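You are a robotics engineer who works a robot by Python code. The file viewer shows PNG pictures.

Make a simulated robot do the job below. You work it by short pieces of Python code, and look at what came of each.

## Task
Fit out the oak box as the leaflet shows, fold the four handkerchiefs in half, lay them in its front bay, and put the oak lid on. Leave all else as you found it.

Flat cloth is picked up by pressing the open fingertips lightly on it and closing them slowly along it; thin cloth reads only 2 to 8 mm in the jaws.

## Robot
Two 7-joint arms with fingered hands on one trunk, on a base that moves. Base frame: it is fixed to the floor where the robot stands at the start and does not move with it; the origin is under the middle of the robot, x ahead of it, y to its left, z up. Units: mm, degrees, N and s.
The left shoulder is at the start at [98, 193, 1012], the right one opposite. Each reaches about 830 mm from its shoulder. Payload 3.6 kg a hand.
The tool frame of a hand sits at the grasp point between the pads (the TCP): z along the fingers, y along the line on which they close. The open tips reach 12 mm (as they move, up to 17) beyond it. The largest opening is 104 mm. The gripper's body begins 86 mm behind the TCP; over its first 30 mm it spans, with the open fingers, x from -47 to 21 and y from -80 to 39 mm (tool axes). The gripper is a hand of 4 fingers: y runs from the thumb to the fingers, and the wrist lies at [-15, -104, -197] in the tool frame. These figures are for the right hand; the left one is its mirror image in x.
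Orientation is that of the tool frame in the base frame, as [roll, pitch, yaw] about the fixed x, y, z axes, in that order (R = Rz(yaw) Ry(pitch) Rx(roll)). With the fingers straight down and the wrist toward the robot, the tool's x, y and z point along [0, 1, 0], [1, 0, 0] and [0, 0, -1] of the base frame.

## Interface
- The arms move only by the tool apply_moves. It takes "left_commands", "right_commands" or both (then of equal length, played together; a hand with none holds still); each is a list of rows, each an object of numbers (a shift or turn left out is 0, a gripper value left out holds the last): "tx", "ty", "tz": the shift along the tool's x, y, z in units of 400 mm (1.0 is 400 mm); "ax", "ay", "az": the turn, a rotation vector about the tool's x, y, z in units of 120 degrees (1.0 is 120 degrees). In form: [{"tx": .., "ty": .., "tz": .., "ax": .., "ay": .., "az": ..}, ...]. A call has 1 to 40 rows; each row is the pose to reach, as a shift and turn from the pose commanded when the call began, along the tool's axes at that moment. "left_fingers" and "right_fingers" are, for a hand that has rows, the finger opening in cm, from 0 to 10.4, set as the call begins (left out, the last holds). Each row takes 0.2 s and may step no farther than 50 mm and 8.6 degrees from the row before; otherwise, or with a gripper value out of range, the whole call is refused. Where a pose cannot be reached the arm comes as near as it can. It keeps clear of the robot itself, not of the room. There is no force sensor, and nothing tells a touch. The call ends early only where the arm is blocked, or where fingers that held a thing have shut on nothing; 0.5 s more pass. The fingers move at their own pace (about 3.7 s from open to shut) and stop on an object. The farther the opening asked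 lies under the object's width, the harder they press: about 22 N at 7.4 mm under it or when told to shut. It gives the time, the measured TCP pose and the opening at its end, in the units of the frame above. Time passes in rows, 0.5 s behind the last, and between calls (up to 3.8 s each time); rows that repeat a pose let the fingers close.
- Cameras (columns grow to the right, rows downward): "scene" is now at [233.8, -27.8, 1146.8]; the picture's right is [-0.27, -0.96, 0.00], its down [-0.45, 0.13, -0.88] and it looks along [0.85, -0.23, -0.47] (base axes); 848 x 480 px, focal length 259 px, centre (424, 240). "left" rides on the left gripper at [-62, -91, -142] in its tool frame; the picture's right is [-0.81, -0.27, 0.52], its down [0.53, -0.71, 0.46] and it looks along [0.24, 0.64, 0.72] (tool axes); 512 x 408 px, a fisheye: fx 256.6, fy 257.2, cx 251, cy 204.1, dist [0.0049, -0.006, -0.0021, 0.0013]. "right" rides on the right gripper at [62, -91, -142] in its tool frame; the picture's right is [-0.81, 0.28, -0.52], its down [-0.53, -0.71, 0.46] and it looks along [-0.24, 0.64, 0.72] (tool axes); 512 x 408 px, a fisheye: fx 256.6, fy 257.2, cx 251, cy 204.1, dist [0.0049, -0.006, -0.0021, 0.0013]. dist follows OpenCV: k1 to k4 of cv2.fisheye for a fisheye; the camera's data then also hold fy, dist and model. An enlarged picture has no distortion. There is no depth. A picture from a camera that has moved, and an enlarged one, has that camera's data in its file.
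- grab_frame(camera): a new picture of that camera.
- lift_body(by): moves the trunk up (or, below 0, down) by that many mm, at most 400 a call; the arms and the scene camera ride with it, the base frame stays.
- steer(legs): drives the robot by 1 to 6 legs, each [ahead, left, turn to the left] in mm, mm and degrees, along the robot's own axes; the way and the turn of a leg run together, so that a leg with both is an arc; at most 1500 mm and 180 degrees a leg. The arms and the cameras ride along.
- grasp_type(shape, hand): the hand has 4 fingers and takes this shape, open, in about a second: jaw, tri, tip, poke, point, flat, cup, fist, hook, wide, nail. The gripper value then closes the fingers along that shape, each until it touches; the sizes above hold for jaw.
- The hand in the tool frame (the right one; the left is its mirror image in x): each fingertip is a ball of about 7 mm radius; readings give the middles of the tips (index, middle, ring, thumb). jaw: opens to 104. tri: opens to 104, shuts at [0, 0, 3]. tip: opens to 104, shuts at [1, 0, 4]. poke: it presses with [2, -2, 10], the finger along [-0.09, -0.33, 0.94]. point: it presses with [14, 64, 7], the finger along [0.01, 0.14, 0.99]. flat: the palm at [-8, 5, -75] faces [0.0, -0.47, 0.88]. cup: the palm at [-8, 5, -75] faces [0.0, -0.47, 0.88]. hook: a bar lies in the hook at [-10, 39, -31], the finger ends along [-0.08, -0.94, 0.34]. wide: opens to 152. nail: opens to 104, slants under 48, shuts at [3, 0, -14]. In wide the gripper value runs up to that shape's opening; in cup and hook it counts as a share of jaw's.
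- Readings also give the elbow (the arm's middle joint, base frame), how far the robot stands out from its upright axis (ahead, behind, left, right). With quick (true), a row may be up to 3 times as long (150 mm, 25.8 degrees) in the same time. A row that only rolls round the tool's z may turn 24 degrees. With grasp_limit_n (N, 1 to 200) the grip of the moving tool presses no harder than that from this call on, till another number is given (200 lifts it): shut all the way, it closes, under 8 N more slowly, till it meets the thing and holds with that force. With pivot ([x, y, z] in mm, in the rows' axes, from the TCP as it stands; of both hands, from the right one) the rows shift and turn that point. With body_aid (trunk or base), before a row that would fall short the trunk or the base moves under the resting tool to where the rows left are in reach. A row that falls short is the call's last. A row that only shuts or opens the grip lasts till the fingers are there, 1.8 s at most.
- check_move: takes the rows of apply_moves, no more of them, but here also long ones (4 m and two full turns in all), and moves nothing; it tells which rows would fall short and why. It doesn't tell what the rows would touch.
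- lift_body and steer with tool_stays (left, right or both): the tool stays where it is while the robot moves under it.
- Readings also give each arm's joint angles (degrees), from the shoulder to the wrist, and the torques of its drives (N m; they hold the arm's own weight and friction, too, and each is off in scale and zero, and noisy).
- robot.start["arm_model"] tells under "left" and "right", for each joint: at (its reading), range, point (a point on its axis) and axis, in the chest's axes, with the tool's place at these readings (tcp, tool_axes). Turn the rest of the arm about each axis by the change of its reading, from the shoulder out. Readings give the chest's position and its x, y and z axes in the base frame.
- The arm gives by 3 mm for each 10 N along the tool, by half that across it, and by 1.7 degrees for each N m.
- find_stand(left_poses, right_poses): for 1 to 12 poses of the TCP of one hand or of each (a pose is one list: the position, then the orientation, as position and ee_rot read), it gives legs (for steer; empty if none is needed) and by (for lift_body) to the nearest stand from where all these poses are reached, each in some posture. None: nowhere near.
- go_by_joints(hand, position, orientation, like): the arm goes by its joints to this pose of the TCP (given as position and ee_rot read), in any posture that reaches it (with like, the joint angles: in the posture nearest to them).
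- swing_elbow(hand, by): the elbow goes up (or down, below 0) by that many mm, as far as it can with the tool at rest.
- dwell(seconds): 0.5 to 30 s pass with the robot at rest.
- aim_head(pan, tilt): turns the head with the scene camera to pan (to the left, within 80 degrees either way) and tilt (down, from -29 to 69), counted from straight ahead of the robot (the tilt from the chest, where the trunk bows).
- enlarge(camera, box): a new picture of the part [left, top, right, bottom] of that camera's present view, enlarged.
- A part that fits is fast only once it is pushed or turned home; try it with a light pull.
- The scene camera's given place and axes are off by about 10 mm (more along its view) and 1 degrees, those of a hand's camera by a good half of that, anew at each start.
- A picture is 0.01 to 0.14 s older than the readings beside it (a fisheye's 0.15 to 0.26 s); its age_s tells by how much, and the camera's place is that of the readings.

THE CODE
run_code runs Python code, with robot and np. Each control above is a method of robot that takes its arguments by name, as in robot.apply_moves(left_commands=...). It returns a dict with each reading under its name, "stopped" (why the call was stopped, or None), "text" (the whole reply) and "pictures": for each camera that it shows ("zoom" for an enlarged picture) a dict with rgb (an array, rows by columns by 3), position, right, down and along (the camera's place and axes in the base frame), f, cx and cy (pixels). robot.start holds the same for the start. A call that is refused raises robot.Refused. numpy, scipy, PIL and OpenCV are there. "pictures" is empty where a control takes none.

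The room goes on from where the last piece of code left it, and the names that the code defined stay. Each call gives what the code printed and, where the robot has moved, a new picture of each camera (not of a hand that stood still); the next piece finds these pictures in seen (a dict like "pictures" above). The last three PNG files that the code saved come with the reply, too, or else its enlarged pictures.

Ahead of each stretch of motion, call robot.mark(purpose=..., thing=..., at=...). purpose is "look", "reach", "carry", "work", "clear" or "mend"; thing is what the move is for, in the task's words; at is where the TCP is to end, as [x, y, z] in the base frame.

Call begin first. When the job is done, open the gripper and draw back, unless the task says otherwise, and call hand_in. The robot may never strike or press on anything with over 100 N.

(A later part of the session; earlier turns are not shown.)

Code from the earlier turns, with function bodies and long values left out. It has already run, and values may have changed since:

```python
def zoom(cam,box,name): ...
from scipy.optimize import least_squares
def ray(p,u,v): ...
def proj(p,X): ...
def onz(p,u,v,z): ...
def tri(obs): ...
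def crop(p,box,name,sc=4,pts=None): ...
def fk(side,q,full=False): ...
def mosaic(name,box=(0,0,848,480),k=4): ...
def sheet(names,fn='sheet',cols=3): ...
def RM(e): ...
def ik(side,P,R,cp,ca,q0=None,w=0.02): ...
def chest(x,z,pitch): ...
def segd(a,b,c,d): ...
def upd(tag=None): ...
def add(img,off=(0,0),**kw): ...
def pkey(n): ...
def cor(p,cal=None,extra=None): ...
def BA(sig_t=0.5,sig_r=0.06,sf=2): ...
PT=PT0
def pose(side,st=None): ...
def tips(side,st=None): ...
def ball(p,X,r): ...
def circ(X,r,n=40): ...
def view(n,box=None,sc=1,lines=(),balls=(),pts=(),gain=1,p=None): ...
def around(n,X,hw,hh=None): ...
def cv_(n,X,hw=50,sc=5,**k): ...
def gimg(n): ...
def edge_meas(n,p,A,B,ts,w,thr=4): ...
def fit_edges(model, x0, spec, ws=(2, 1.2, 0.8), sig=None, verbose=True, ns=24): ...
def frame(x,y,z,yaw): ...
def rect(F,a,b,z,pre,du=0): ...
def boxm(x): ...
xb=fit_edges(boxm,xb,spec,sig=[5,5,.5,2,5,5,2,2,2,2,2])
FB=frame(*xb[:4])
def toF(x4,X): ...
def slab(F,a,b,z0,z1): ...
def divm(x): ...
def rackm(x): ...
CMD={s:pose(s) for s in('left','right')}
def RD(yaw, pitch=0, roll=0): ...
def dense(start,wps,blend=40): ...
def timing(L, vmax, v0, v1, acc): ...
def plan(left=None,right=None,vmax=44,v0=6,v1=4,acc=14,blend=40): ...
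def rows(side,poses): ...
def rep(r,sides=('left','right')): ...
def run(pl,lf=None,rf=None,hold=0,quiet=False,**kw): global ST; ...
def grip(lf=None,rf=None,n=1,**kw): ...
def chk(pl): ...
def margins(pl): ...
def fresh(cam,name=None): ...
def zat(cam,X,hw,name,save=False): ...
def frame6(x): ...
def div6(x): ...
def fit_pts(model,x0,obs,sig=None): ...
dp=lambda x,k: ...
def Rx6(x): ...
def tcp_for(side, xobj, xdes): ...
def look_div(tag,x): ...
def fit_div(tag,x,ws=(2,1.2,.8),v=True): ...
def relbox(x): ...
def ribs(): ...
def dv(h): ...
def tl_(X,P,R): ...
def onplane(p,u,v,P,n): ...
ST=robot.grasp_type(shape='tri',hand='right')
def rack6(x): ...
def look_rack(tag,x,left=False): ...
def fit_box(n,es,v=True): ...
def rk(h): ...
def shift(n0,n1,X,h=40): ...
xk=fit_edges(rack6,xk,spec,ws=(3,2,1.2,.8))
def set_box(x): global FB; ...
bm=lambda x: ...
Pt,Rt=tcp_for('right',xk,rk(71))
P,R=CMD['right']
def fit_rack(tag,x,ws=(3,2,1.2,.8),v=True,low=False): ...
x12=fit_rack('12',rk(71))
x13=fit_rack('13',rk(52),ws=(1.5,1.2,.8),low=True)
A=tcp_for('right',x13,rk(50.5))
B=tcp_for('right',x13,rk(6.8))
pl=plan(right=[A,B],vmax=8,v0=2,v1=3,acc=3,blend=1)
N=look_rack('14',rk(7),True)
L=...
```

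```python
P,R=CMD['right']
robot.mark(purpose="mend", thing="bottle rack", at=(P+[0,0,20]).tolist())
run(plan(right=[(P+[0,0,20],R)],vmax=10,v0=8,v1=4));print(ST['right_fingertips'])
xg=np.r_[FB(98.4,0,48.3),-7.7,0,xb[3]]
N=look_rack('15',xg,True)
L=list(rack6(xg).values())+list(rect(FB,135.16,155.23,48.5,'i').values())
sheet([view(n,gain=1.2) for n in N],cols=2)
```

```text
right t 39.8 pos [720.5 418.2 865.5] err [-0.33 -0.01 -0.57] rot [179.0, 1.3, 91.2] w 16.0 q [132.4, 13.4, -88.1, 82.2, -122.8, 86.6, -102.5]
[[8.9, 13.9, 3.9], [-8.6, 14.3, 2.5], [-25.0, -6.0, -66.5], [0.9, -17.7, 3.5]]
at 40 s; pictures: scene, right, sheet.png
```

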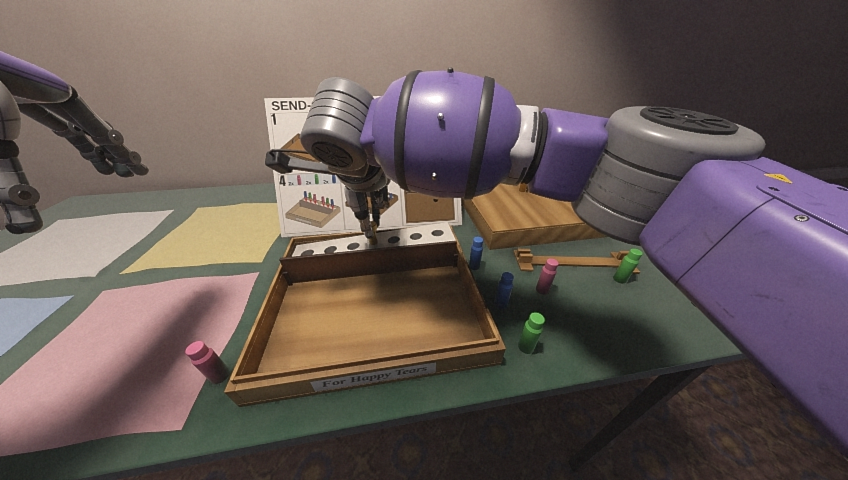

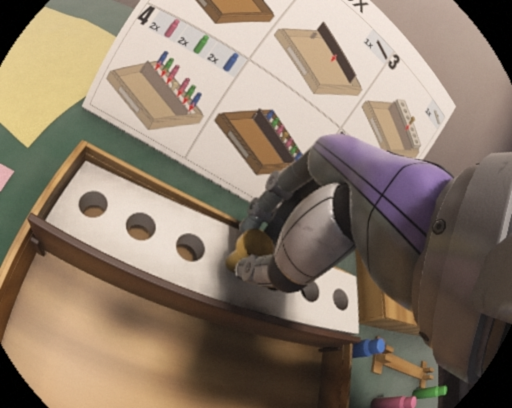

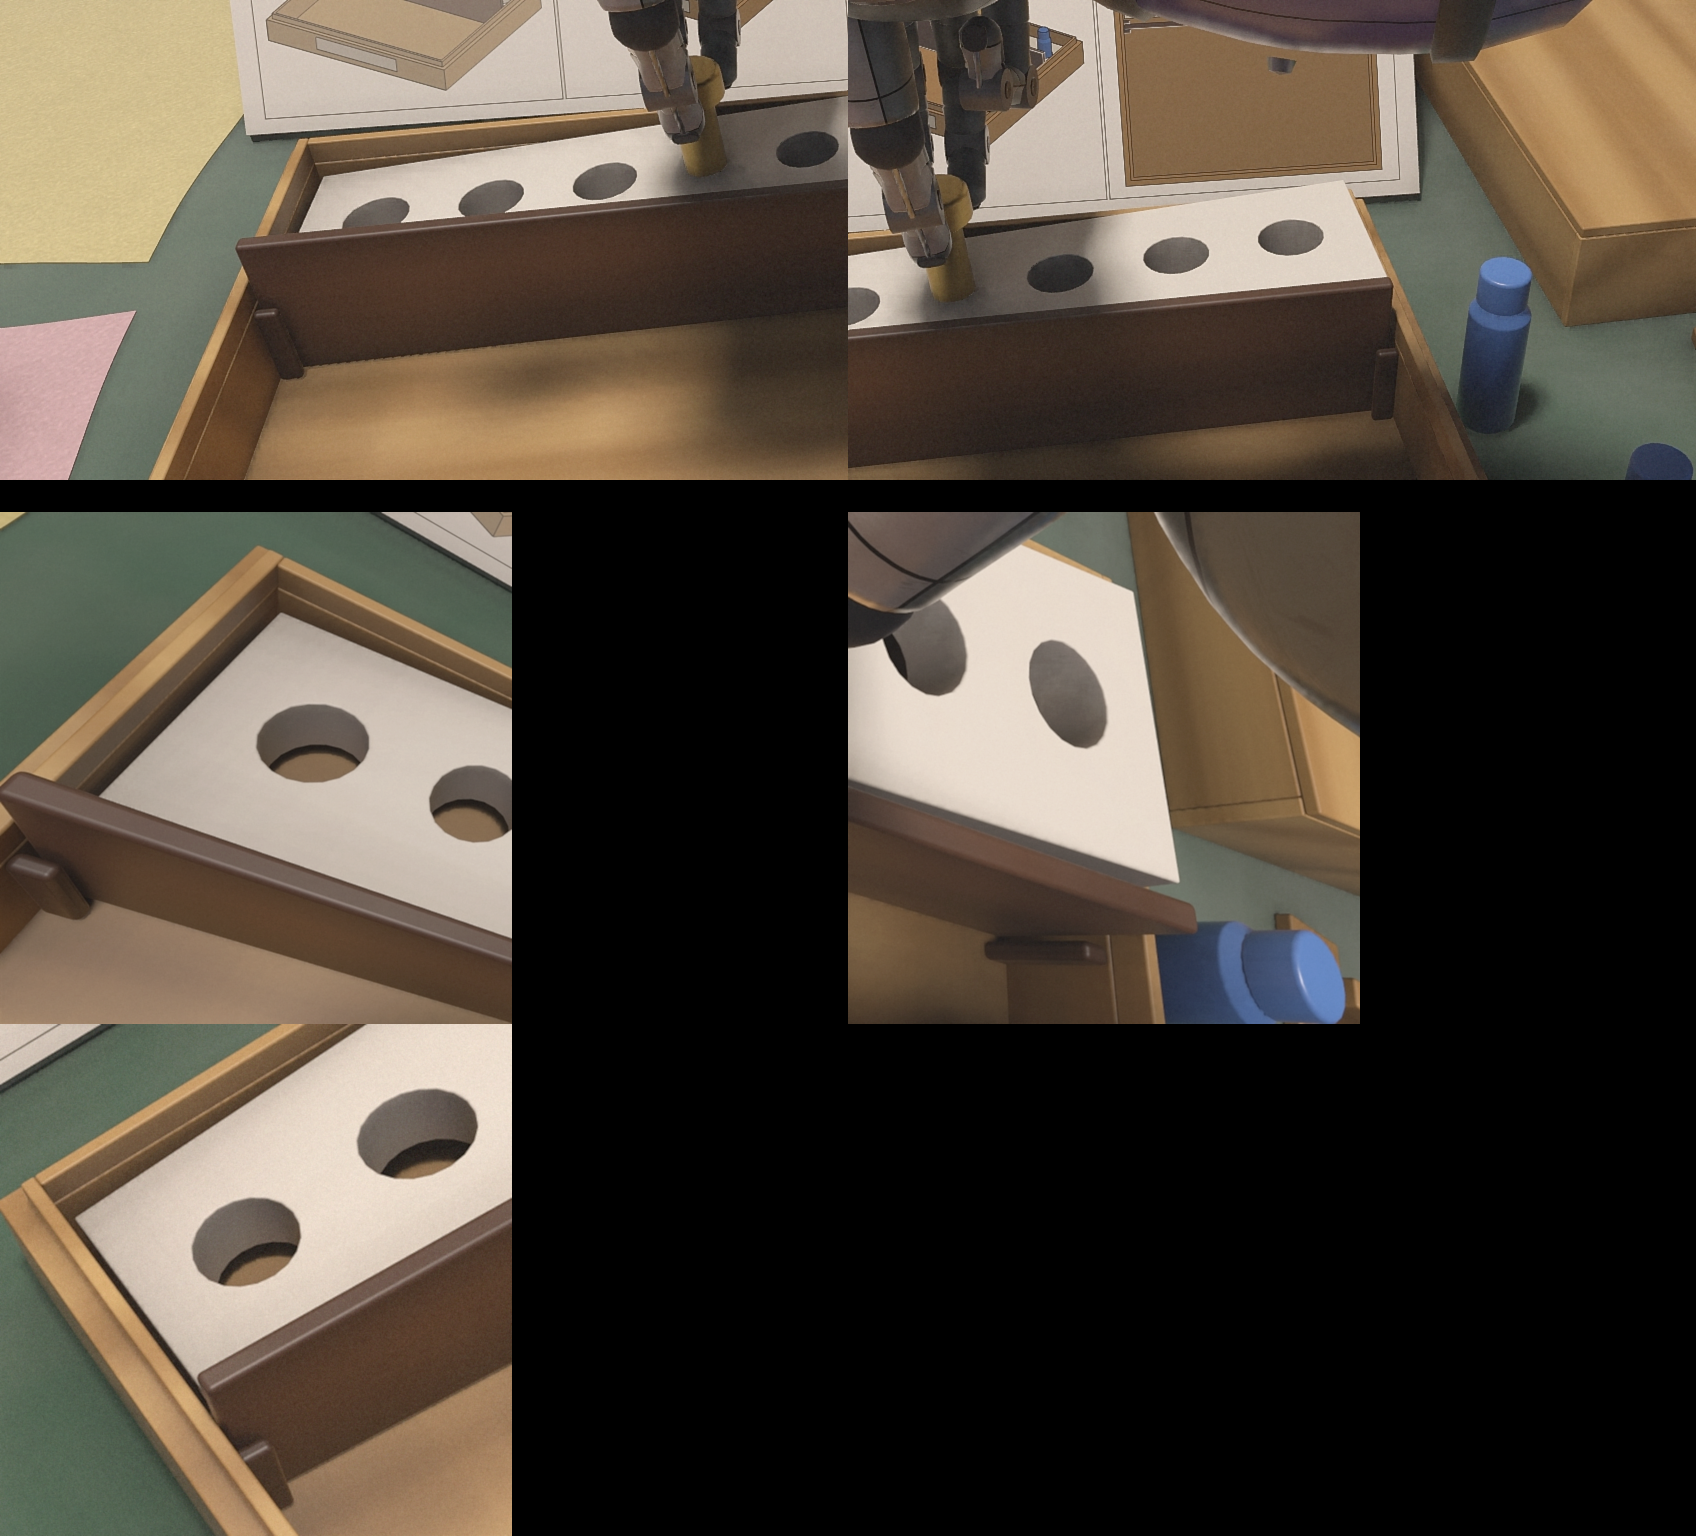

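```python
x15=fit_pts(dp,xg,[('sL15',(34.6,153.35,0),(324,177)),('sR15',(34.6,-153.35,0),(498,181)),('sR15',(-34.6,-153.35,0),(539,279)),('rL15',(34.6,153.35,0),(281,101)),('rR15',(34.6,-153.35,0),(285,80)),('rR15',(-34.6,-153.35,0),(332,370)),('lL15',(34.6,153.35,0),(76,193))])
mosaic('m15',(212,200,636,440));zat('left',[700,560,820],55,'l15a');zat('left',[480,530,820],55,'l15b')
spec={'m15':[('iB',.02,.25),('iL',.05,.55),('iR',.05,.55),'lF',('lL',.05,.55),'wF'],'l15a':[('iL',.05,.6),'wL','lB','iB'],'l15b':['iL','wL','wF']}
x=fit_edges(bm,[xb[0],xb[1],xb[3]],spec,ws=(2.5,1.5,1,.8));print(x,x-[xb[0],xb[1],xb[3]]);set_box(x)
def rackfree(x):return slab(frame6(x),x[7],x[6],-20.3,0)
def fit_rack2(tag,x,ws=(2,1.2,.8),cams='srl'):
    spec={'sL'+tag:[('tB',.02,.25),('tL',.4,.95)],'sR'+tag:[('tF',.6,.98),('tB',.65,.98),'tR'],'rL'+tag:[('tB',.02,.25),('tL',.2,.95)],'rR'+tag:[('tF',.7,.98),'tR',('tB',.9,.99)],'lL'+tag:[('tB',.02,.25),('tL',.4,.95)]}
    x=fit_edges(rack6,x,{k:v for k,v in spec.items() if k[0] in cams},ws=ws);F=frame6(x)
    for k,c in dict(tBL=(34.6,153.35,0),tFL=(-34.6,153.35,0),bBL=(34.6,153.35,-20.3),bBR=(34.6,-153.35,-20.3),bFR=(-34.6,-153.35,-20.3)).items():print(k,toF(xb,F(c)))
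    print('ang',x[3:]-[0,0,xb[3]]);return x
x15=fit_rack2('15',x15)
L=list(rack6(x15).values())+list(rect(FB,135.16,155.23,48.5,'i').values())+list(rect(FB,139.06,159.13,48.5,'i').values())
sheet([view(n,lines=L,gain=1.2) for n in N],cols=2)
```

```text
res [ 1.1  1.1 -0.4 -2.2  2.9 -3.  -0.5 -0.8 -1.7 -0.2 -1.6  2.  -0.3 -0.4]
m15:iB n24 -0.09/0.01 | m15:iL n24 -0.25/0.01 | m15:iR n12 0.17/0.08 | m15:lF n24 0.11/0.05 | m15:lL n24 0.15/0.06 | m15:wF n24 0.03/0.05 | l15a:iL n6 0.36/0.16 | l15a:wL n12 -0.01/0.03 | l15a:lB n10 0.05/0.03 | l15a:iB n10 0.05/0.03 | l15b:iL n4 0.61/0.10 | l15b:wL n8 -0.23/0.07 | l15b:wF n14 -0.07/0.05 | 
[625.69 401.48   9.04] [-0.1  -1.58 -0.28]
sL15:tB n24 0.31/0.06 | sL15:tL n23 -0.09/0.02 | sR15:tF n11 0.02/0.39 | sR15:tB n23 -0.36/0.10 | sR15:tR n24 0.73/0.02 | rL15:tB n20 0.03/0.00 | rR15:tF n23 0.04/0.01 | rR15:tR n24 -0.25/0.20 | rR15:tB n24 0.02/0.01 | lL15:tB n24 -0.17/0.02 | lL15:tL n24 0.01/0.01 | 
tBL [131.59 151.91  34.21]
tFL [ 62.46 152.32  37.29]
bBL [130.68 150.27  14.  ]
bBR [ 129.97 -155.42   38.77]
bFR [  60.84 -155.01   41.85]
ang [-4.64  2.55 -0.34]
at 40 s; pictures: sheet.png
```

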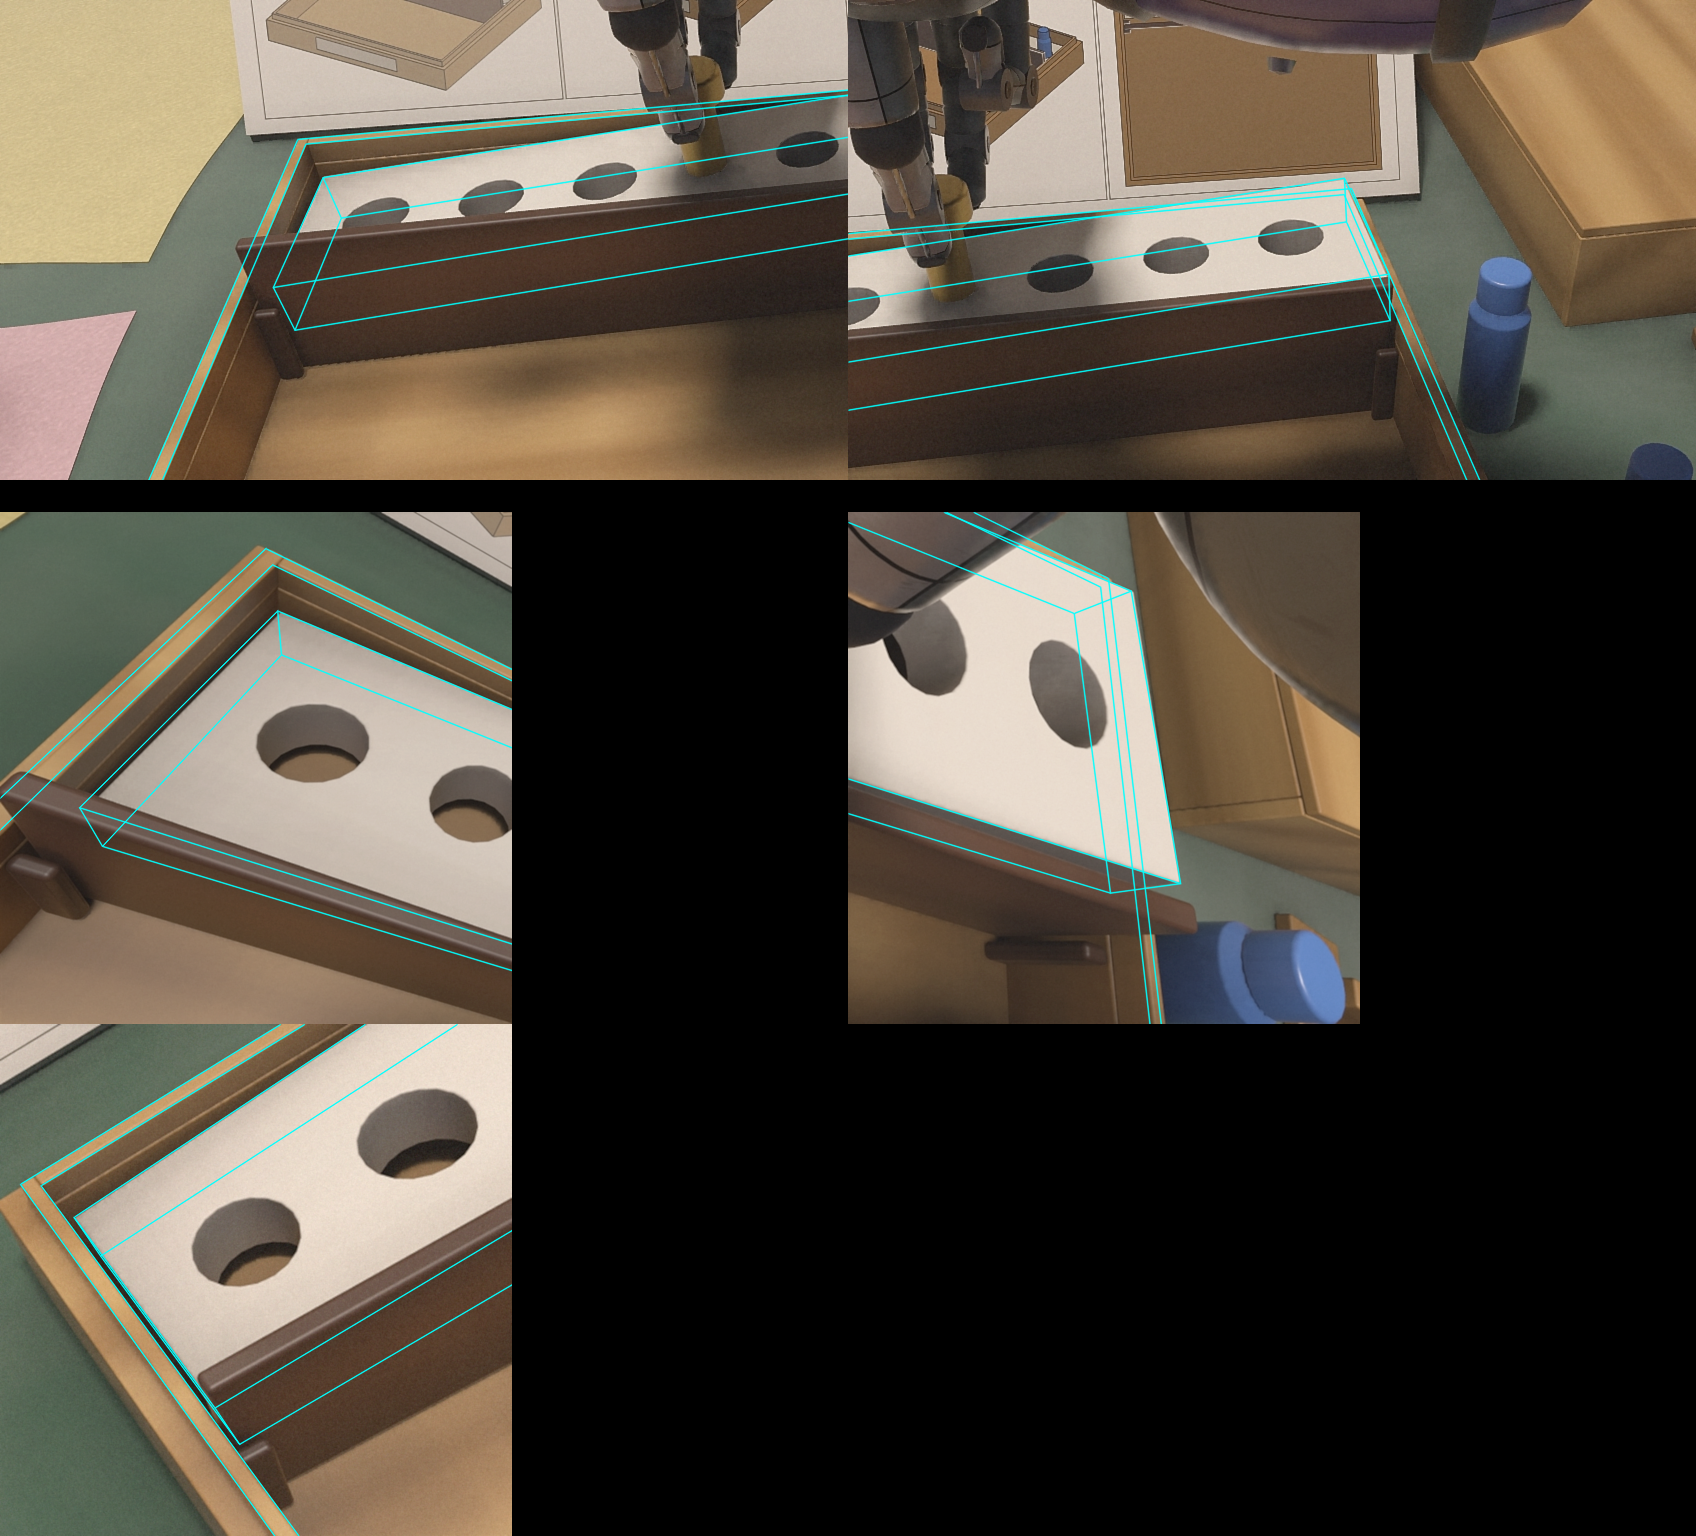

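```python
def rkc(hc,roll=0,u=98.6,v=0):
    x=np.r_[0,0,0,roll,0,xb[3]];x[:3]=FB(u,v,hc)+Rx6(x)@[0,0,10.15];return x
print(toF(xb,frame6(x15)(0,0,-10.15)))
A=tcp_for('right',x15,rkc(38.5,-4.4));xt=rkc(32,-1.8);B=tcp_for('right',x15,xt)
pl=plan(right=[A,B],vmax=4,v0=3,v1=2,acc=3,blend=1)
robot.mark(purpose="mend", thing="bottle rack", at=B[0].tolist())
run(pl)
N=look_rack('16',xt,True)
L=list(rect(frame6(xt),34.6,153.35,0,'t').values())+list(rect(FB,135.16,155.23,48.5,'i').values())
sheet([view(n,lines=L,gain=1.2) for n in N[2:]])
```

```text
[96.22 -1.55 38.03]
right t 41.7 pos [721.7 416.8 860.1] err [ 0.46 -0.71 -0.01] rot [176.8, -2.0, 91.1] w 16.0 q [131.1, 16.1, -88.2, 86.5, -125.9, 84.1, -98.7]
at 42 s; pictures: scene, right, sheet.png
```

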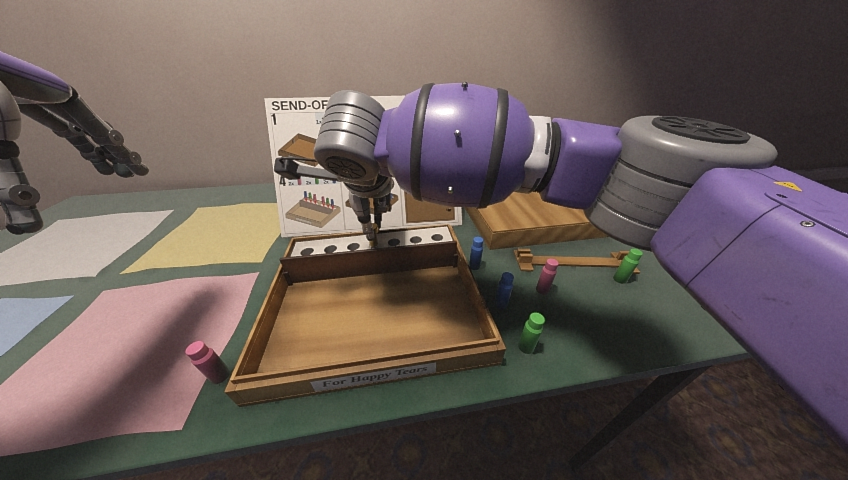

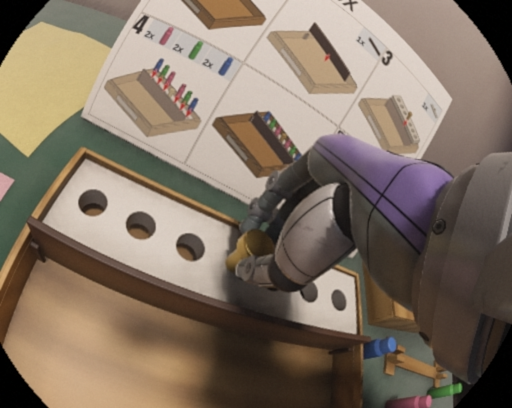

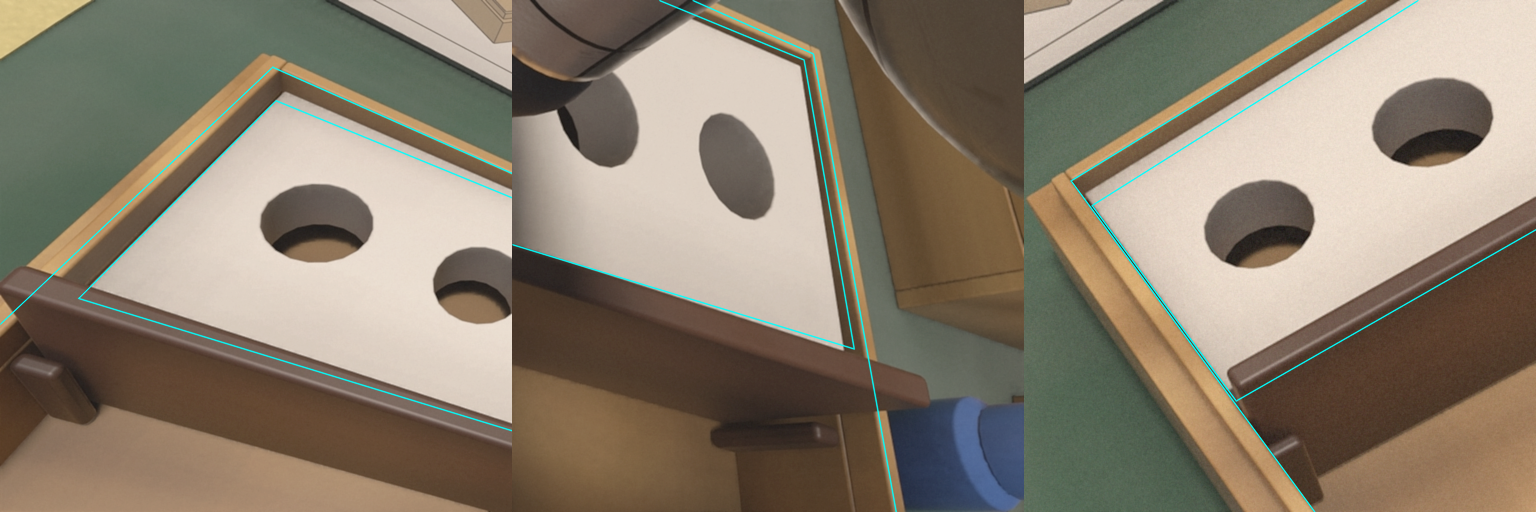

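```python
x16=fit_pts(dp,xt,[('rL16',(34.6,153.35,0),(285,92)),('rR16',(34.6,-153.35,0),(288,66)),('lL16',(34.6,153.35,0),(62,194))],sig=[1,1,1,.5,.2,.5]);print(toF(xb,frame6(x16)(0,0,-10.15)),x16[3:])
xt=rkc(17.1,0);B=tcp_for('right',x16,xt)
robot.mark(purpose="carry", thing="bottle rack", at=B[0].tolist())
run(plan(right=[B],vmax=5,v0=3,v1=2,acc=3))
N=look_rack('17',xt,True)
L=list(rect(frame6(xt),34.6,153.35,0,'t').values())+list(rect(FB,135.16,155.23,48.5,'i').values())+[circ(FB(98.6,v,27.3),12) for v in(-125,-82,-39,39,82,125)]
sheet([view(n,lines=L,gain=1.2) for n in N[2:]])
```

```text
res [-0.3 -0.2  0.2 -0.   0.4  0.2]
[99.8   0.13 31.59] [-1.24  0.01  8.24]
right t 42.8 pos [720.3 416.  846.4] err [ 0.07 -0.14  0.77] rot [177.3, -3.1, 92.1] w 16.0 q [129.5, 17.4, -88.5, 87.6, -126.5, 82.1, -98.5]
at 43 s; pictures: scene, right, sheet.png
```

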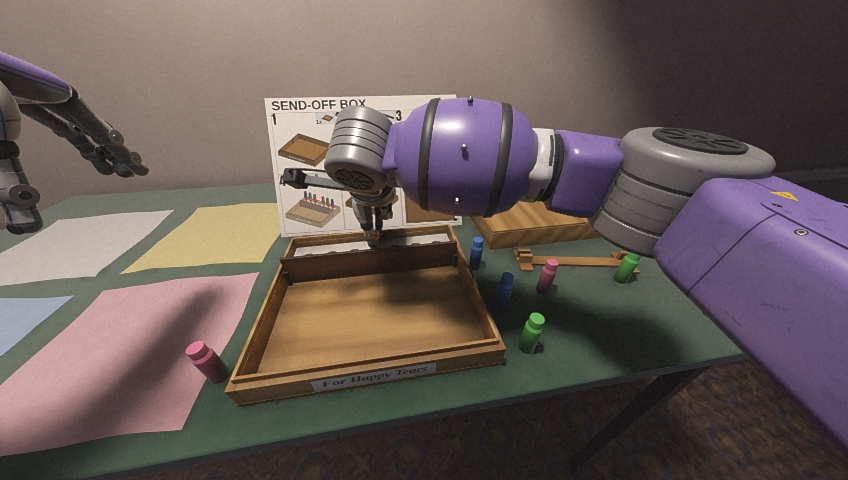

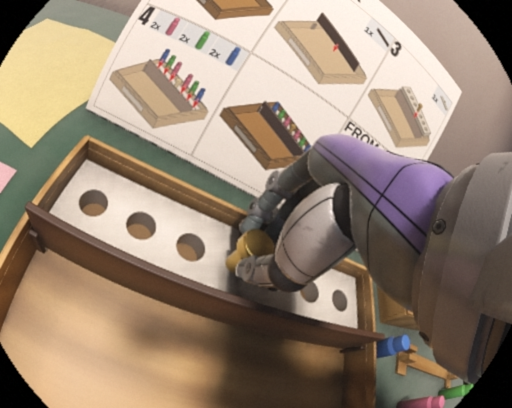

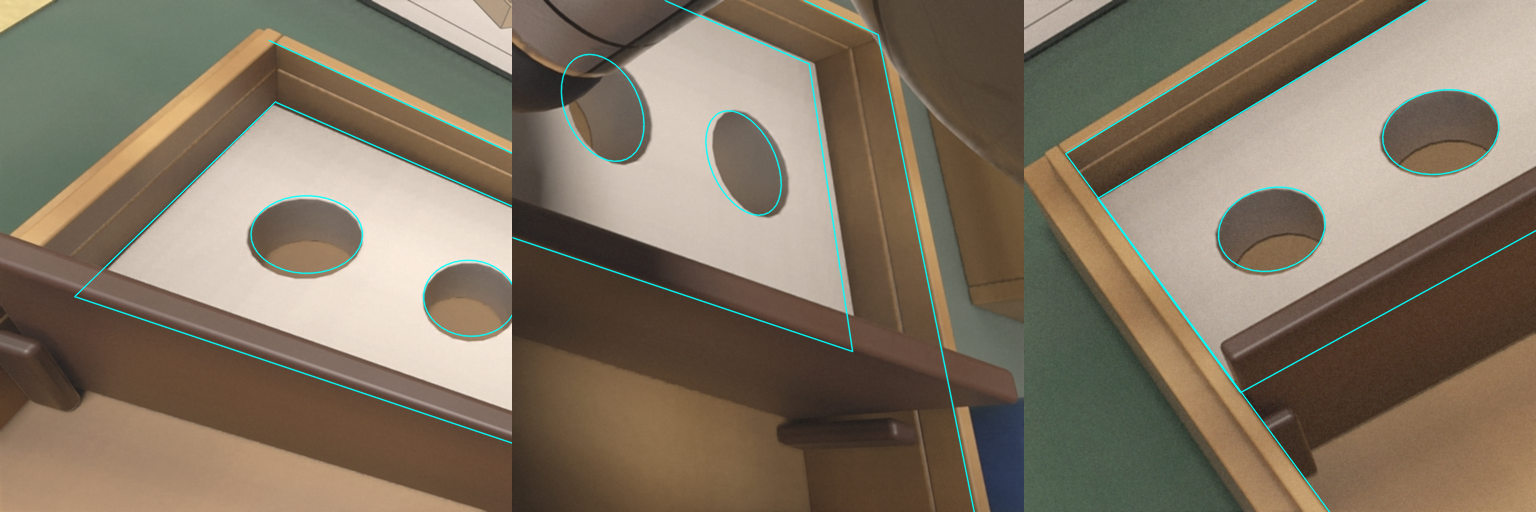

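```python
def fit_curves(model,x0,imgs,ws=(2,1.2,.8),sig=None,v=True,thr=4):
    # model(x,p)->dict name:(points,tangents) for camera p
    x=np.array(x0,float);x0=x.copy();P={n:cor(n) for n in imgs}
    for w in ws:
        D=[]
        for n in imgs:
            for e,(X,T) in model(x,P[n]).items():
                m=[(i,edge_meas(n,P[n],X[i],X[i]+T[i],[0.],w,thr)) for i in range(len(X))];m=[(i,a[0]) for i,a in m if a]
                if m:D.append((n,e,np.array([i for i,_ in m]),np.array([a[1] for _,a in m]),np.array([a[2] for _,a in m])))
        def f(x,raw=False):
            M={n:model(x,P[n]) for n in imgs};o=[]
            for n,e,i,q,nn in D:
                X=M[n][e][0][i];o.append(((np.atleast_2d(proj(P[n],X))-q)*nn).sum(1)*np.linalg.norm(X-P[n]['position'],axis=1)/P[n]['f'])
            if raw:return o
            return np.r_[np.concatenate(o)/0.25,(x-x0)/(np.array(sig) if sig is not None else 20)]
        x=least_squares(f,x,loss='cauchy',f_scale=1.5).x
    if v:print(' | '.join(f'{n}:{e} n{len(r_)} {np.median(r_):.2f}/{np.median(abs(r_-np.median(r_))):.2f}' for (n,e,*_),r_ in zip(D,f(x,True))))
    return x
def bot_curves(x,p,h0=4,h1=42,rim=True,top=False):
    # x: bottom centre, lean (mm per 58 mm) in x and y
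    c=np.array(x[:3]);a=np.array([x[3]/58,x[4]/58,1]);a/=np.linalg.norm(a)
    d=p['position']-c;d-=a*(d@a);L=np.linalg.norm(d);d/=L;s=np.cross(a,d);M={};r=10.5;k=r/L
    hh=np.linspace(h0,h1,16)[:,None]
    for nm,sg in(('l',-1),('r',1)):M[nm]=(c+a*hh+r*(k*d+sg*np.sqrt(1-k*k)*s),np.tile(a,(16,1)))
    t=np.linspace(-1.2,1.2,14)[:,None]
    if rim:M['rim']=(c+a*0.5+10.3*(np.cos(t)*d+np.sin(t)*s),-np.sin(t)*d+np.cos(t)*s)
    if top:M['top']=(c+a*65.3+7.8*(-np.cos(t)*d+np.sin(t)*s),np.sin(t)*d+np.cos(t)*s)
    return M
HV=(125,82,39,-39,-82,-125)
def hole_curves(x,p,vs=HV):
    F=frame(x[0],x[1],x[2],x[3]);t=np.linspace(0,2*np.pi,28,endpoint=False);M={}
    for v in vs:M[str(v)]=(F(0,v,0)+11.9*np.stack([np.cos(t),np.sin(t),0*t],1),np.stack([-np.sin(t),np.cos(t),0*t],1))
    return M
xh=np.r_[FB(98.4,0,27.3),xb[3]]
for im in(['rL17','rR17'],['lL17'],['rL17','rR17','lL17']):
    x=fit_curves(hole_curves,xh,im,sig=[3,3,.05,1 if len(im)>1 else .05]);print(toF(xb,x[:3]),x[3]-xb[3])
xh=x
BT={k:np.r_[PT[k][:2],781.4] for k in('blue1','blue2','green1','green2','pink1','pinkL')}
def gpose(k,yaw):
    R=RD(yaw);return np.r_[BT[k][:2],842.8]-2.5*R[:,1],R
def ppose(v,yaw,hb):
    R=RD(yaw);return frame(*xh)(0,v,hb+61.4)-3*R[:,1],R
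cp=np.array(ST['chest position']);ca=np.array(ST['chest axes'])
def mg(side,P,R):
    q,ep,er,m=ik(side,P,R,cp,ca,ST[side+'_joint angles']);return round(m) if ep<1 else -round(ep)
for k in BT:print(k,[(y,mg('left' if k=='pinkL' else 'right',*gpose(k,y))) for y in(-20,-5,10,25,40)])
for v in HV:print(v,[(y,mg('right',*ppose(v,y,4)),mg('left',*ppose(v,y,4))) for y in(-20,-5,10,25,40)])
```

```text
rL17:125 n28 -0.26/0.17 | rL17:82 n21 -0.21/0.09 | rR17:-82 n19 -0.15/0.05 | rR17:-125 n28 -0.14/0.09
[97.15 -0.64 28.98] 0.3956443096558786
lL17:125 n28 -0.38/0.16 | lL17:82 n28 -0.37/0.17
[98.17  0.49 27.32] 0.0034194702999332804
rL17:125 n28 -0.29/0.20 | rL17:82 n21 -0.18/0.10 | rR17:-82 n19 -0.14/0.04 | rR17:-125 n28 -0.14/0.07 | lL17:125 n10 -0.00/0.42 | lL17:82 n10 0.01/0.42
[97.15 -0.6  28.98] 0.38882602269046096
blue1 [(-20, 13), (-5, 11), (10, 11), (25, 13), (40, 17)]
blue2 [(-20, 20), (-5, 31), (10, 34), (25, 34), (40, 12)]
green1 [(-20, -17), (-5, -24), (10, -24), (25, -16), (40, -4)]
green2 [(-20, 29), (-5, 32), (10, 12), (25, -18), (40, -54)]
pink1 [(-20, 17), (-5, 17), (10, 18), (25, 22), (40, -1)]
pinkL [(-20, 9), (-5, 5), (10, 2), (25, -3), (40, 3)]
125 [(-20, 2, 44), (-5, 11, 40), (10, 17, 32), (25, 22, 24), (40, 24, 15)]
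82 [(-20, 13, 43), (-5, 20, 38), (10, 26, 30), (25, 30, 22), (40, 29, 13)]
39 [(-20, 17, 42), (-5, 25, 37), (10, 33, 29), (25, 37, 21), (40, 27, 13)]
-39 [(-20, 17, 42), (-5, 25, 36), (10, 34, 28), (25, 39, 20), (40, 22, 13)]
-82 [(-20, 18, 36), (-5, 27, 34), (10, 36, 28), (25, 39, 21), (40, 18, 14)]
-125 [(-20, 19, 29), (-5, 28, 26), (10, 37, 22), (25, 34, 16), (40, 13, 10)]
at 43 s; pictures: none, as the robot has not moved
```

```python
import inspect
def rob(r,c=1.5):return np.sign(r)*c*np.sqrt(np.log1p((r/c)**2))
def fit_curves(model,x0,imgs,ws=(2,1.2,.8),sig=None,v=True,thr=4):
    x=np.array(x0,float);x0=x.copy();P={n:cor(n) for n in imgs}
    for w in ws:
        D=[]
        for n in imgs:
            for e,(X,T) in model(x,P[n]).items():
                m=[(i,edge_meas(n,P[n],X[i],X[i]+T[i],[0.],w,thr)) for i in range(len(X))];m=[(i,a[0]) for i,a in m if a]
                if m:D.append((n,e,np.array([i for i,_ in m]),np.array([a[1] for _,a in m]),np.array([a[2] for _,a in m])))
        def f(x,raw=False):
            M={n:model(x,P[n]) for n in imgs};o=[]
            for n,e,i,q,nn in D:
                X=M[n][e][0][i];o.append(((np.atleast_2d(proj(P[n],X))-q)*nn).sum(1)*np.linalg.norm(X-P[n]['position'],axis=1)/P[n]['f'])
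            if raw:return o
            return np.r_[rob(np.concatenate(o)/0.3),(x-x0)/(np.array(sig) if sig is not None else 20)]
        x=least_squares(f,x).x
    if v:print(' | '.join(f'{n}:{e} n{len(r_)} {np.median(r_):.2f}/{np.median(abs(r_-np.median(r_))):.2f}' for (n,e,*_),r_ in zip(D,f(x,True))))
    return x
def hole_curves(x,p,vs=HV):
    F=frame(x[0],x[1],x[2],x[3]);t=np.linspace(0,2*np.pi,28,endpoint=False);M={}
    for v in vs:M[str(v)]=(F(0,v,0)+12.2*np.stack([np.cos(t),np.sin(t),0*t],1),np.stack([-np.sin(t),np.cos(t),0*t],1))
    return M
xh=np.r_[FB(98.4,0,27.3),xb[3]]
for im in(['rL17','rR17'],['lL17'],['rL17','rR17','lL17']):
    x=fit_curves(hole_curves,xh,im,sig=[3,3,.02,1 if len(im)>1 else .02]);print(toF(xb,x[:3]),x[3]-xb[3])
for s in('right','left'):
  for k in('green1','pinkL'):print(s,k,[(y,mg(s,*gpose(k,y))) for y in(-80,-65,-50,-35,-20,45,55,65,80)])
```

```text
rL17:125 n28 -0.10/0.10 | rL17:82 n20 -0.02/0.14 | rR17:-82 n9 -0.36/0.34 | rR17:-125 n12 0.04/0.48
[98.29 -0.46 27.31] 0.48744907822655037
lL17:125 n28 -0.07/0.14 | lL17:82 n28 -0.04/0.14
[98.28  0.59 27.3 ] 0.005565210951292698
rL17:125 n28 -0.08/0.06 | rL17:82 n20 0.05/0.17 | rR17:-82 n10 -0.27/0.45 | rR17:-125 n9 -0.08/0.40 | lL17:125 n12 -0.01/0.44 | lL17:82 n15 -0.11/0.47
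[98.41 -0.39 27.31] 0.5150004565376101
right green1 [(-80, 2), (-65, 2), (-50, 2), (-35, -5), (-20, -17), (45, 2), (55, 4), (65, -19), (80, -53)]
right pinkL [(-80, -63), (-65, -56), (-50, -46), (-35, -33), (-20, -17), (45, 19), (55, 21), (65, 23), (80, 17)]
left green1 [(-80, 28), (-65, 29), (-50, 27), (-35, 24), (-20, 20), (45, -8), (55, -17), (65, -25), (80, -35)]
left pinkL [(-80, 34), (-65, 28), (-50, 21), (-35, 15), (-20, 9), (45, 2), (55, 2), (65, 2), (80, 2)]
at 43 s; pictures: none, as the robot has not moved
```

```python
xh=np.r_[FB(98.3,0.2,27.3),xb[3]+0.2]
def to_bottle(side,k,yaw,zup=895,w=31):
    P,R=CMD[side];G,Rg=gpose(k,yaw)
    wp=[(np.r_[G[:2],zup],Rg),(G,Rg)]
    if P[2]<zup-10:wp=[(np.r_[P[:2],zup],R)]+wp
    pl=plan(**{side:wp},blend=30);margins(pl)
    robot.mark(purpose="reach", thing=k[:-1]+" bottle", at=G.tolist())
    run(pl,**{side[0]+'f':w})
def show_bottle(side,x,tag,extra=()):
    c=np.array(x[:3])+[0,0,30];zat('scene',c,70,'sb'+tag);zat(side,c,40,'hb'+tag)
    return ['sb'+tag,'hb'+tag]
def blines(x):
    a=np.array([x[3]/58,x[4]/58,1]);c=np.array(x[:3]);return [circ(c,10.5),circ(c+a*47,10.5),circ(c+a*65.5,8)]
robot.mark(purpose="clear", thing="bottle rack", at=CMD['right'][0].tolist())
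grip(rf=31)
to_bottle('right','blue2',15)
x=np.r_[BT['blue2'],0,0];N=show_bottle('right',x,'18')
sheet([view(n,lines=blines(x),balls=[(t,6.5) for t in tips('right')],gain=1.3) for n in N],cols=2)
```

```text
right t 44.1 pos [720.1 415.8 845.2] err [-0.13 -0.34 -0.43] rot [177.3, -3.0, 92.1] w 30.6 q [129.4, 17.3, -88.5, 87.6, -126.6, 82.0, -98.5]
right [32, 31, 31, 32, 34, 36, 36, 35, 35, 35] [ 128.   53.  -85.  109. -118.   72. -125.]
right t 46.5 pos [703.6 219.2 842.9] err [-0.5   0.06  0.1 ] rot [-179.9, -0.2, 104.8] w 30.9 q [126.8, 53.1, -84.1, 109.5, -118.0, 72.7, -124.9]
at 46 s; pictures: scene, right, sheet.png
```

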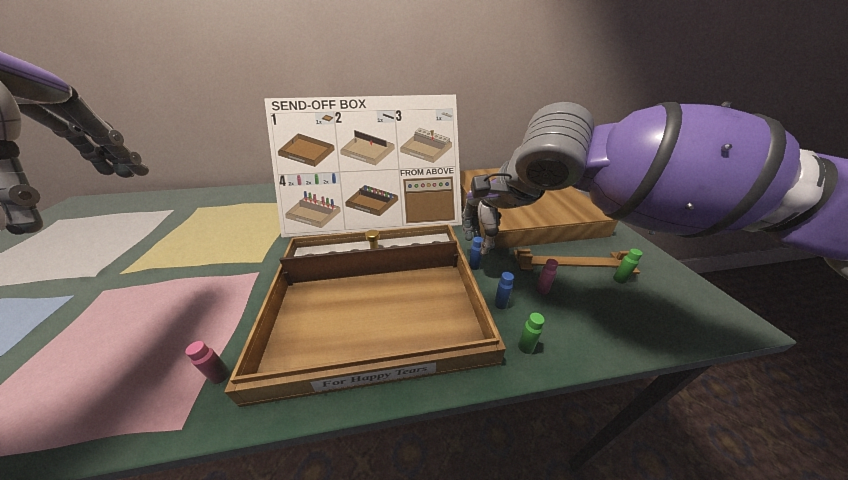

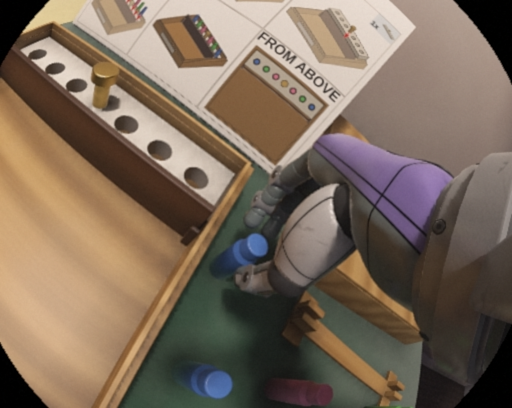

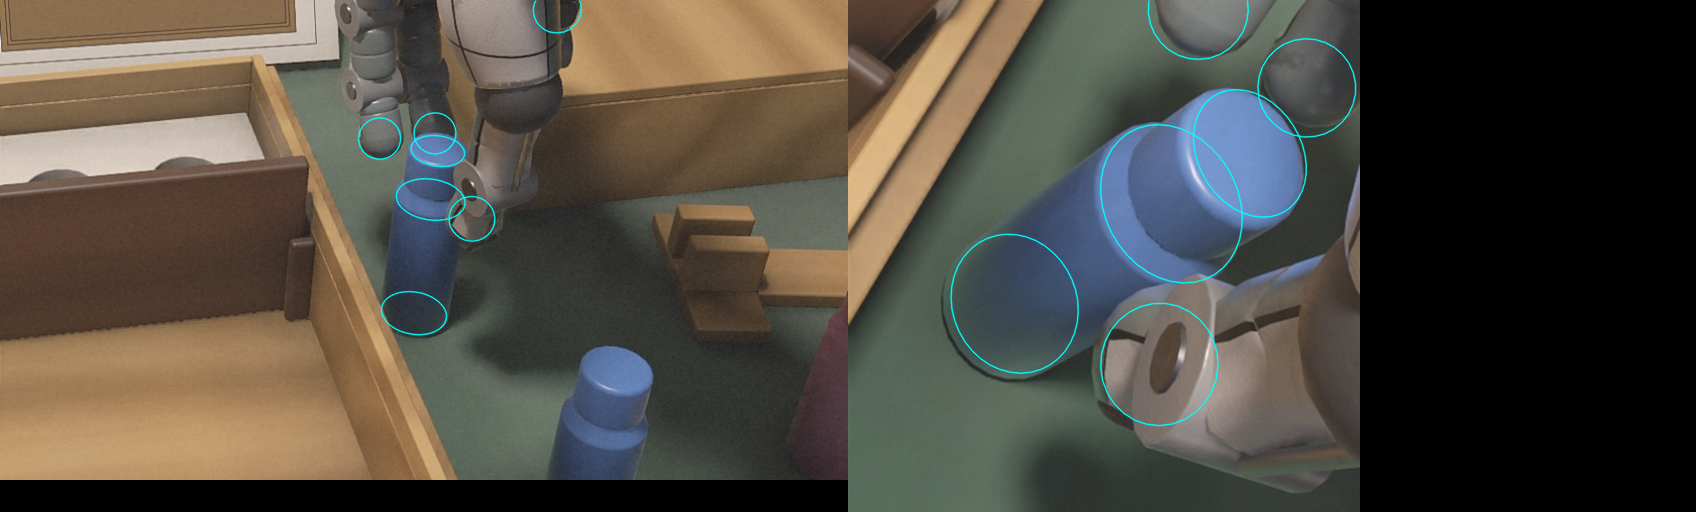

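```python
def carry_bottle(side,k,v,yaw,zup=928):
    grip(**{side[0]+'f':0},grasp_limit_n=8);print(ST[side+'_fingertips'])
    assert 4<ST[side+'_width']<18
    P,R=CMD[side];G,Rg=ppose(v,yaw,5)
    pl=plan(**{side:[(np.r_[P[:2],zup],R,22),(np.r_[G[:2],zup],Rg,22),(G,Rg)]},acc=12);margins(pl)
    robot.mark(purpose="carry", thing=k[:-1]+" bottle", at=G.tolist())
    run(pl)
    return np.r_[frame(*xh)(0,v,5),0,0]
x=carry_bottle('right','blue2',125,20)
N=show_bottle('right',x,'19');zat('left',x[:3]+[0,0,10],25,'lb19');N.append('lb19')
HL=lambda:[circ(frame(*xh)(0,v,0),12.2) for v in HV]
sheet([view(n,lines=blines(x)+HL(),gain=1.3) for n in N],cols=3)
```

```text
right t 48.0 pos [703.6 219.2 842.8] err [-0.5   0.06 -0.  ] rot [-179.9, -0.2, 104.8] w 10.5 q [126.7, 53.2, -84.1, 109.6, -118.0, 72.7, -124.9]
[[8.6, 10.6, 4.2], [-8.2, 12.6, 4.1], [-25.3, -6.6, -60.6], [0.3, -13.9, 3.0]]
right [35, 36, 36, 34, 33, 32, 32, 33, 33, 25, 20, 19, 20, 20] [ 133.   -3.  -86.   63. -118.   75. -120.]
right t 51.2 pos [699.4 539.5 874.9] err [-0.45  0.03 -0.2 ] rot [179.8, 0.1, 110.2] w 10.9 q [133.5, -2.9, -87.5, 63.9, -117.1, 74.8, -120.0]
at 51 s; pictures: scene, right
```

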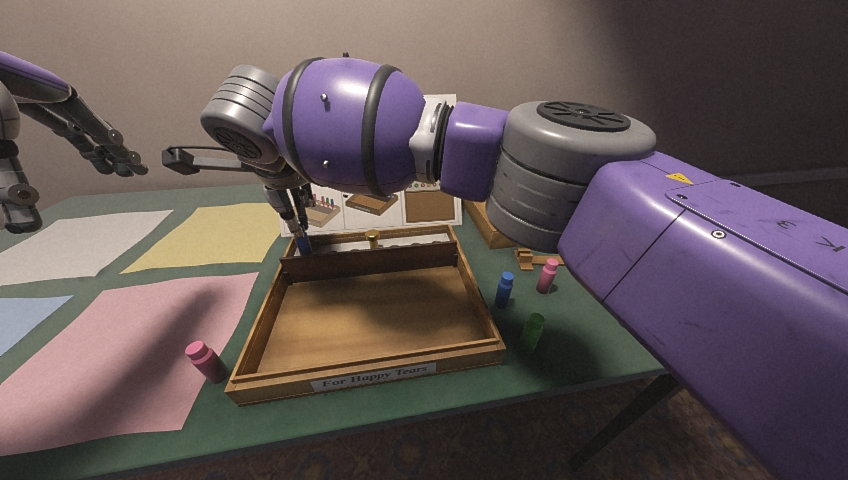

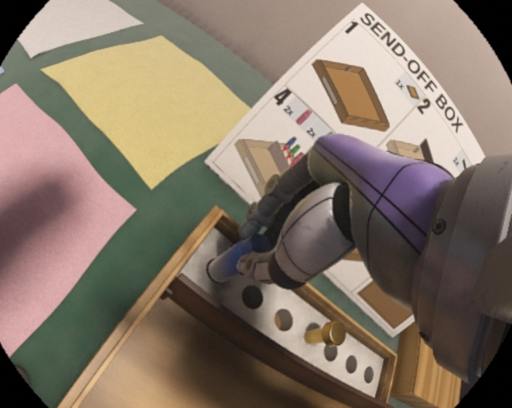

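```python
zat('right',frame(*xh)(0,82,0),55,'rh19')
xq=fit_curves(lambda x,p:hole_curves(x,p,(82,39)),xh,['rh19'],sig=[3,3,.02,.02]);print('right sees rack',toF(xh,xq[:3]))
xq=fit_curves(lambda x,p:hole_curves(x,p,(82,)),xh,['lb19'],sig=[3,3,.02,.02]);print('left sees rack',toF(xh,xq[:3]))
xf=fit_curves(lambda x,p:bot_curves(x,p,6,40,rim=p['cam']!='scene'),x,N,ws=(3,2,1.2,.8),sig=[5,5,1,5,5]);print(toF(xh,xf[:3]),xf[3:])
sheet([view(n,lines=blines(xf)+HL(),gain=1.3) for n in N+['rh19']],cols=2)
```

```text
rh19:82 n28 0.05/0.03 | rh19:39 n28 0.05/0.03
right sees rack [-1.07 -0.78 -0.  ]
lb19:82 n17 -0.01/0.05
left sees rack [-0.36 -0.73  0.  ]
sb19:l n16 -0.02/0.05 | sb19:r n1 -0.16/0.00 | hb19:l n16 -0.16/0.15 | hb19:r n3 -0.72/0.07 | hb19:rim n14 -0.18/0.14 | lb19:l n16 0.31/0.15 | lb19:r n13 0.05/0.35 | lb19:rim n14 0.16/0.15
[ -3.92 124.81   4.87] [3.3  0.87]
at 51 s; pictures: sheet.png
```

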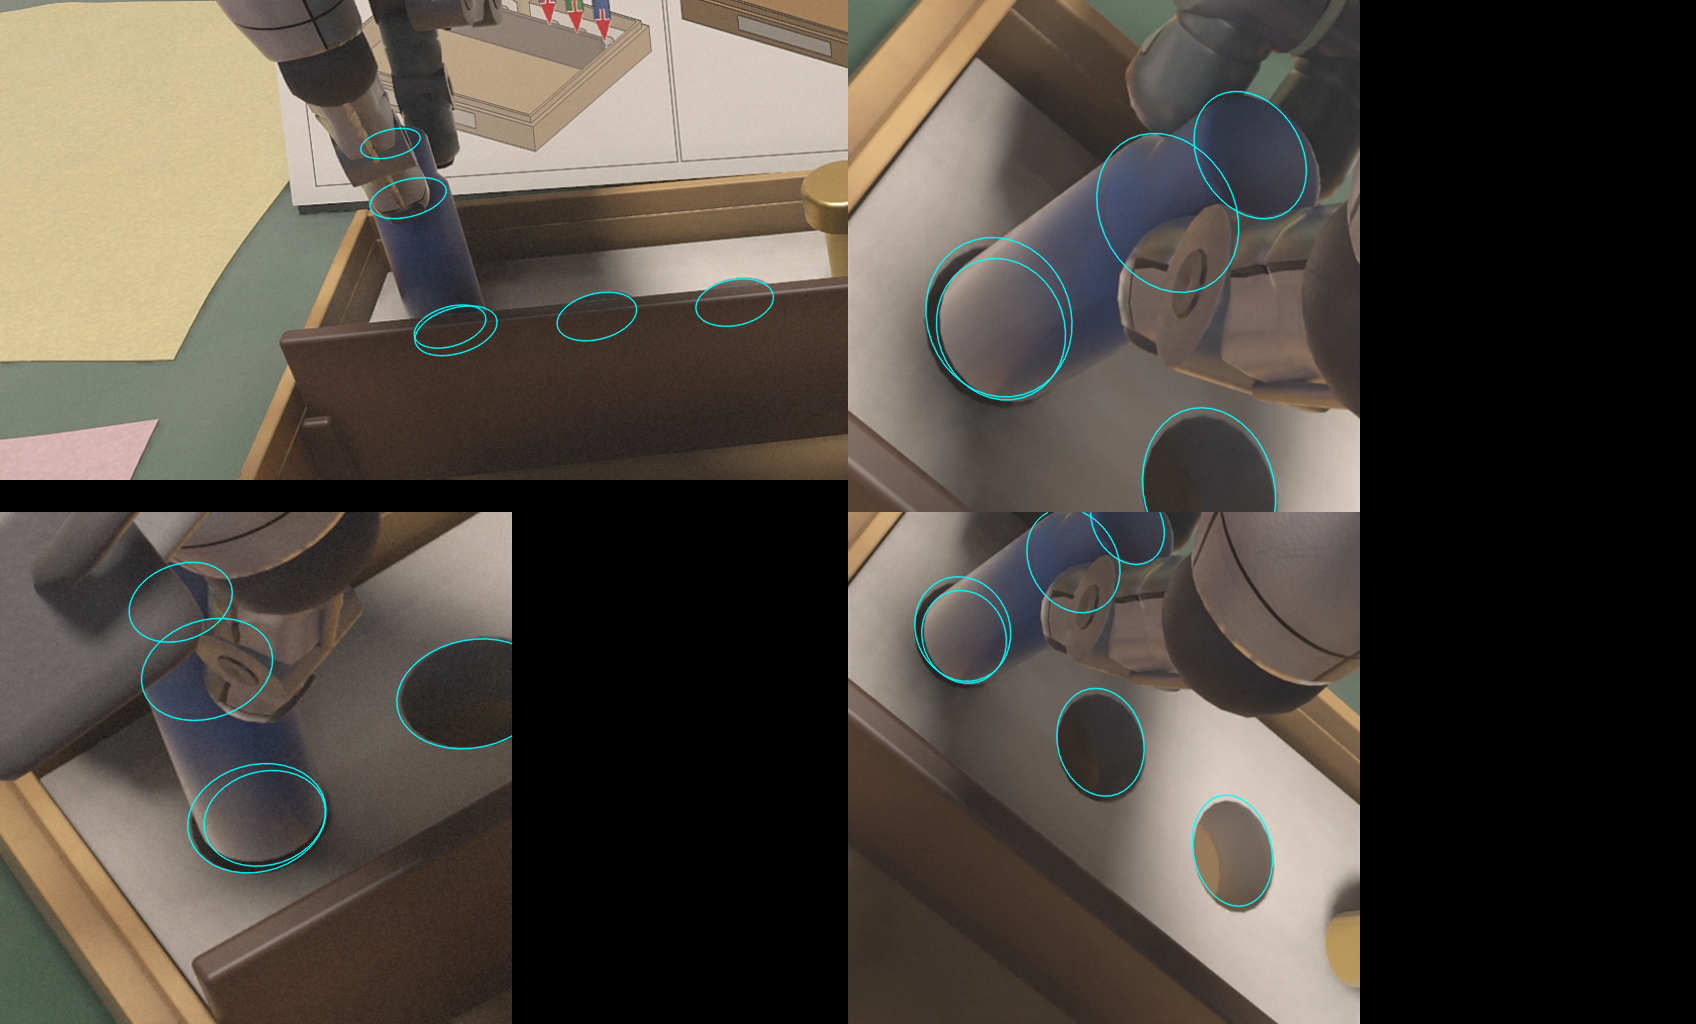

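```python
def bc(x,p):return bot_curves(x,p,6,40,rim=p['cam']!='scene',top=(p['cam']==SIDE))
SIDE='right'
for im in(['hb19'],N):
    x0=xf.copy();x0[2]=ST['right_position'][2]-61.4;x0[4]=-0.5
    xg=fit_curves(bc,x0,im,ws=(2,1.5,1.2,.8),sig=[5,5,.3,5,5]);P,R=pose('right')
    print(toF(xh,xg[:3]),xg[3:],'cap in tool',R.T@(xg[:3]+[xg[3],xg[4],58]-P))
sheet([view(n,lines=blines(xg),gain=1.3) for n in N],cols=2)
```

```text
hb19:l n16 0.41/0.07 | hb19:r n11 -0.70/0.02 | hb19:rim n14 0.05/0.10 | hb19:top n14 -0.01/0.10
[ -4.63 125.01   5.19] [ 5.55 -0.81] cap in tool [-1.97  3.79  3.03]
sb19:l n11 0.32/0.25 | sb19:r n13 -0.44/0.24 | hb19:l n16 -0.02/0.08 | hb19:r n4 -0.68/0.05 | hb19:rim n12 -0.11/0.29 | hb19:top n14 -0.01/0.19 | lb19:l n16 0.54/0.15 | lb19:r n12 0.15/0.18 | lb19:rim n14 0.10/0.11
[ -3.88 125.25   4.85] [ 5.14 -0.84] cap in tool [-1.77  4.17  3.37]
at 51 s; pictures: sheet.png
```

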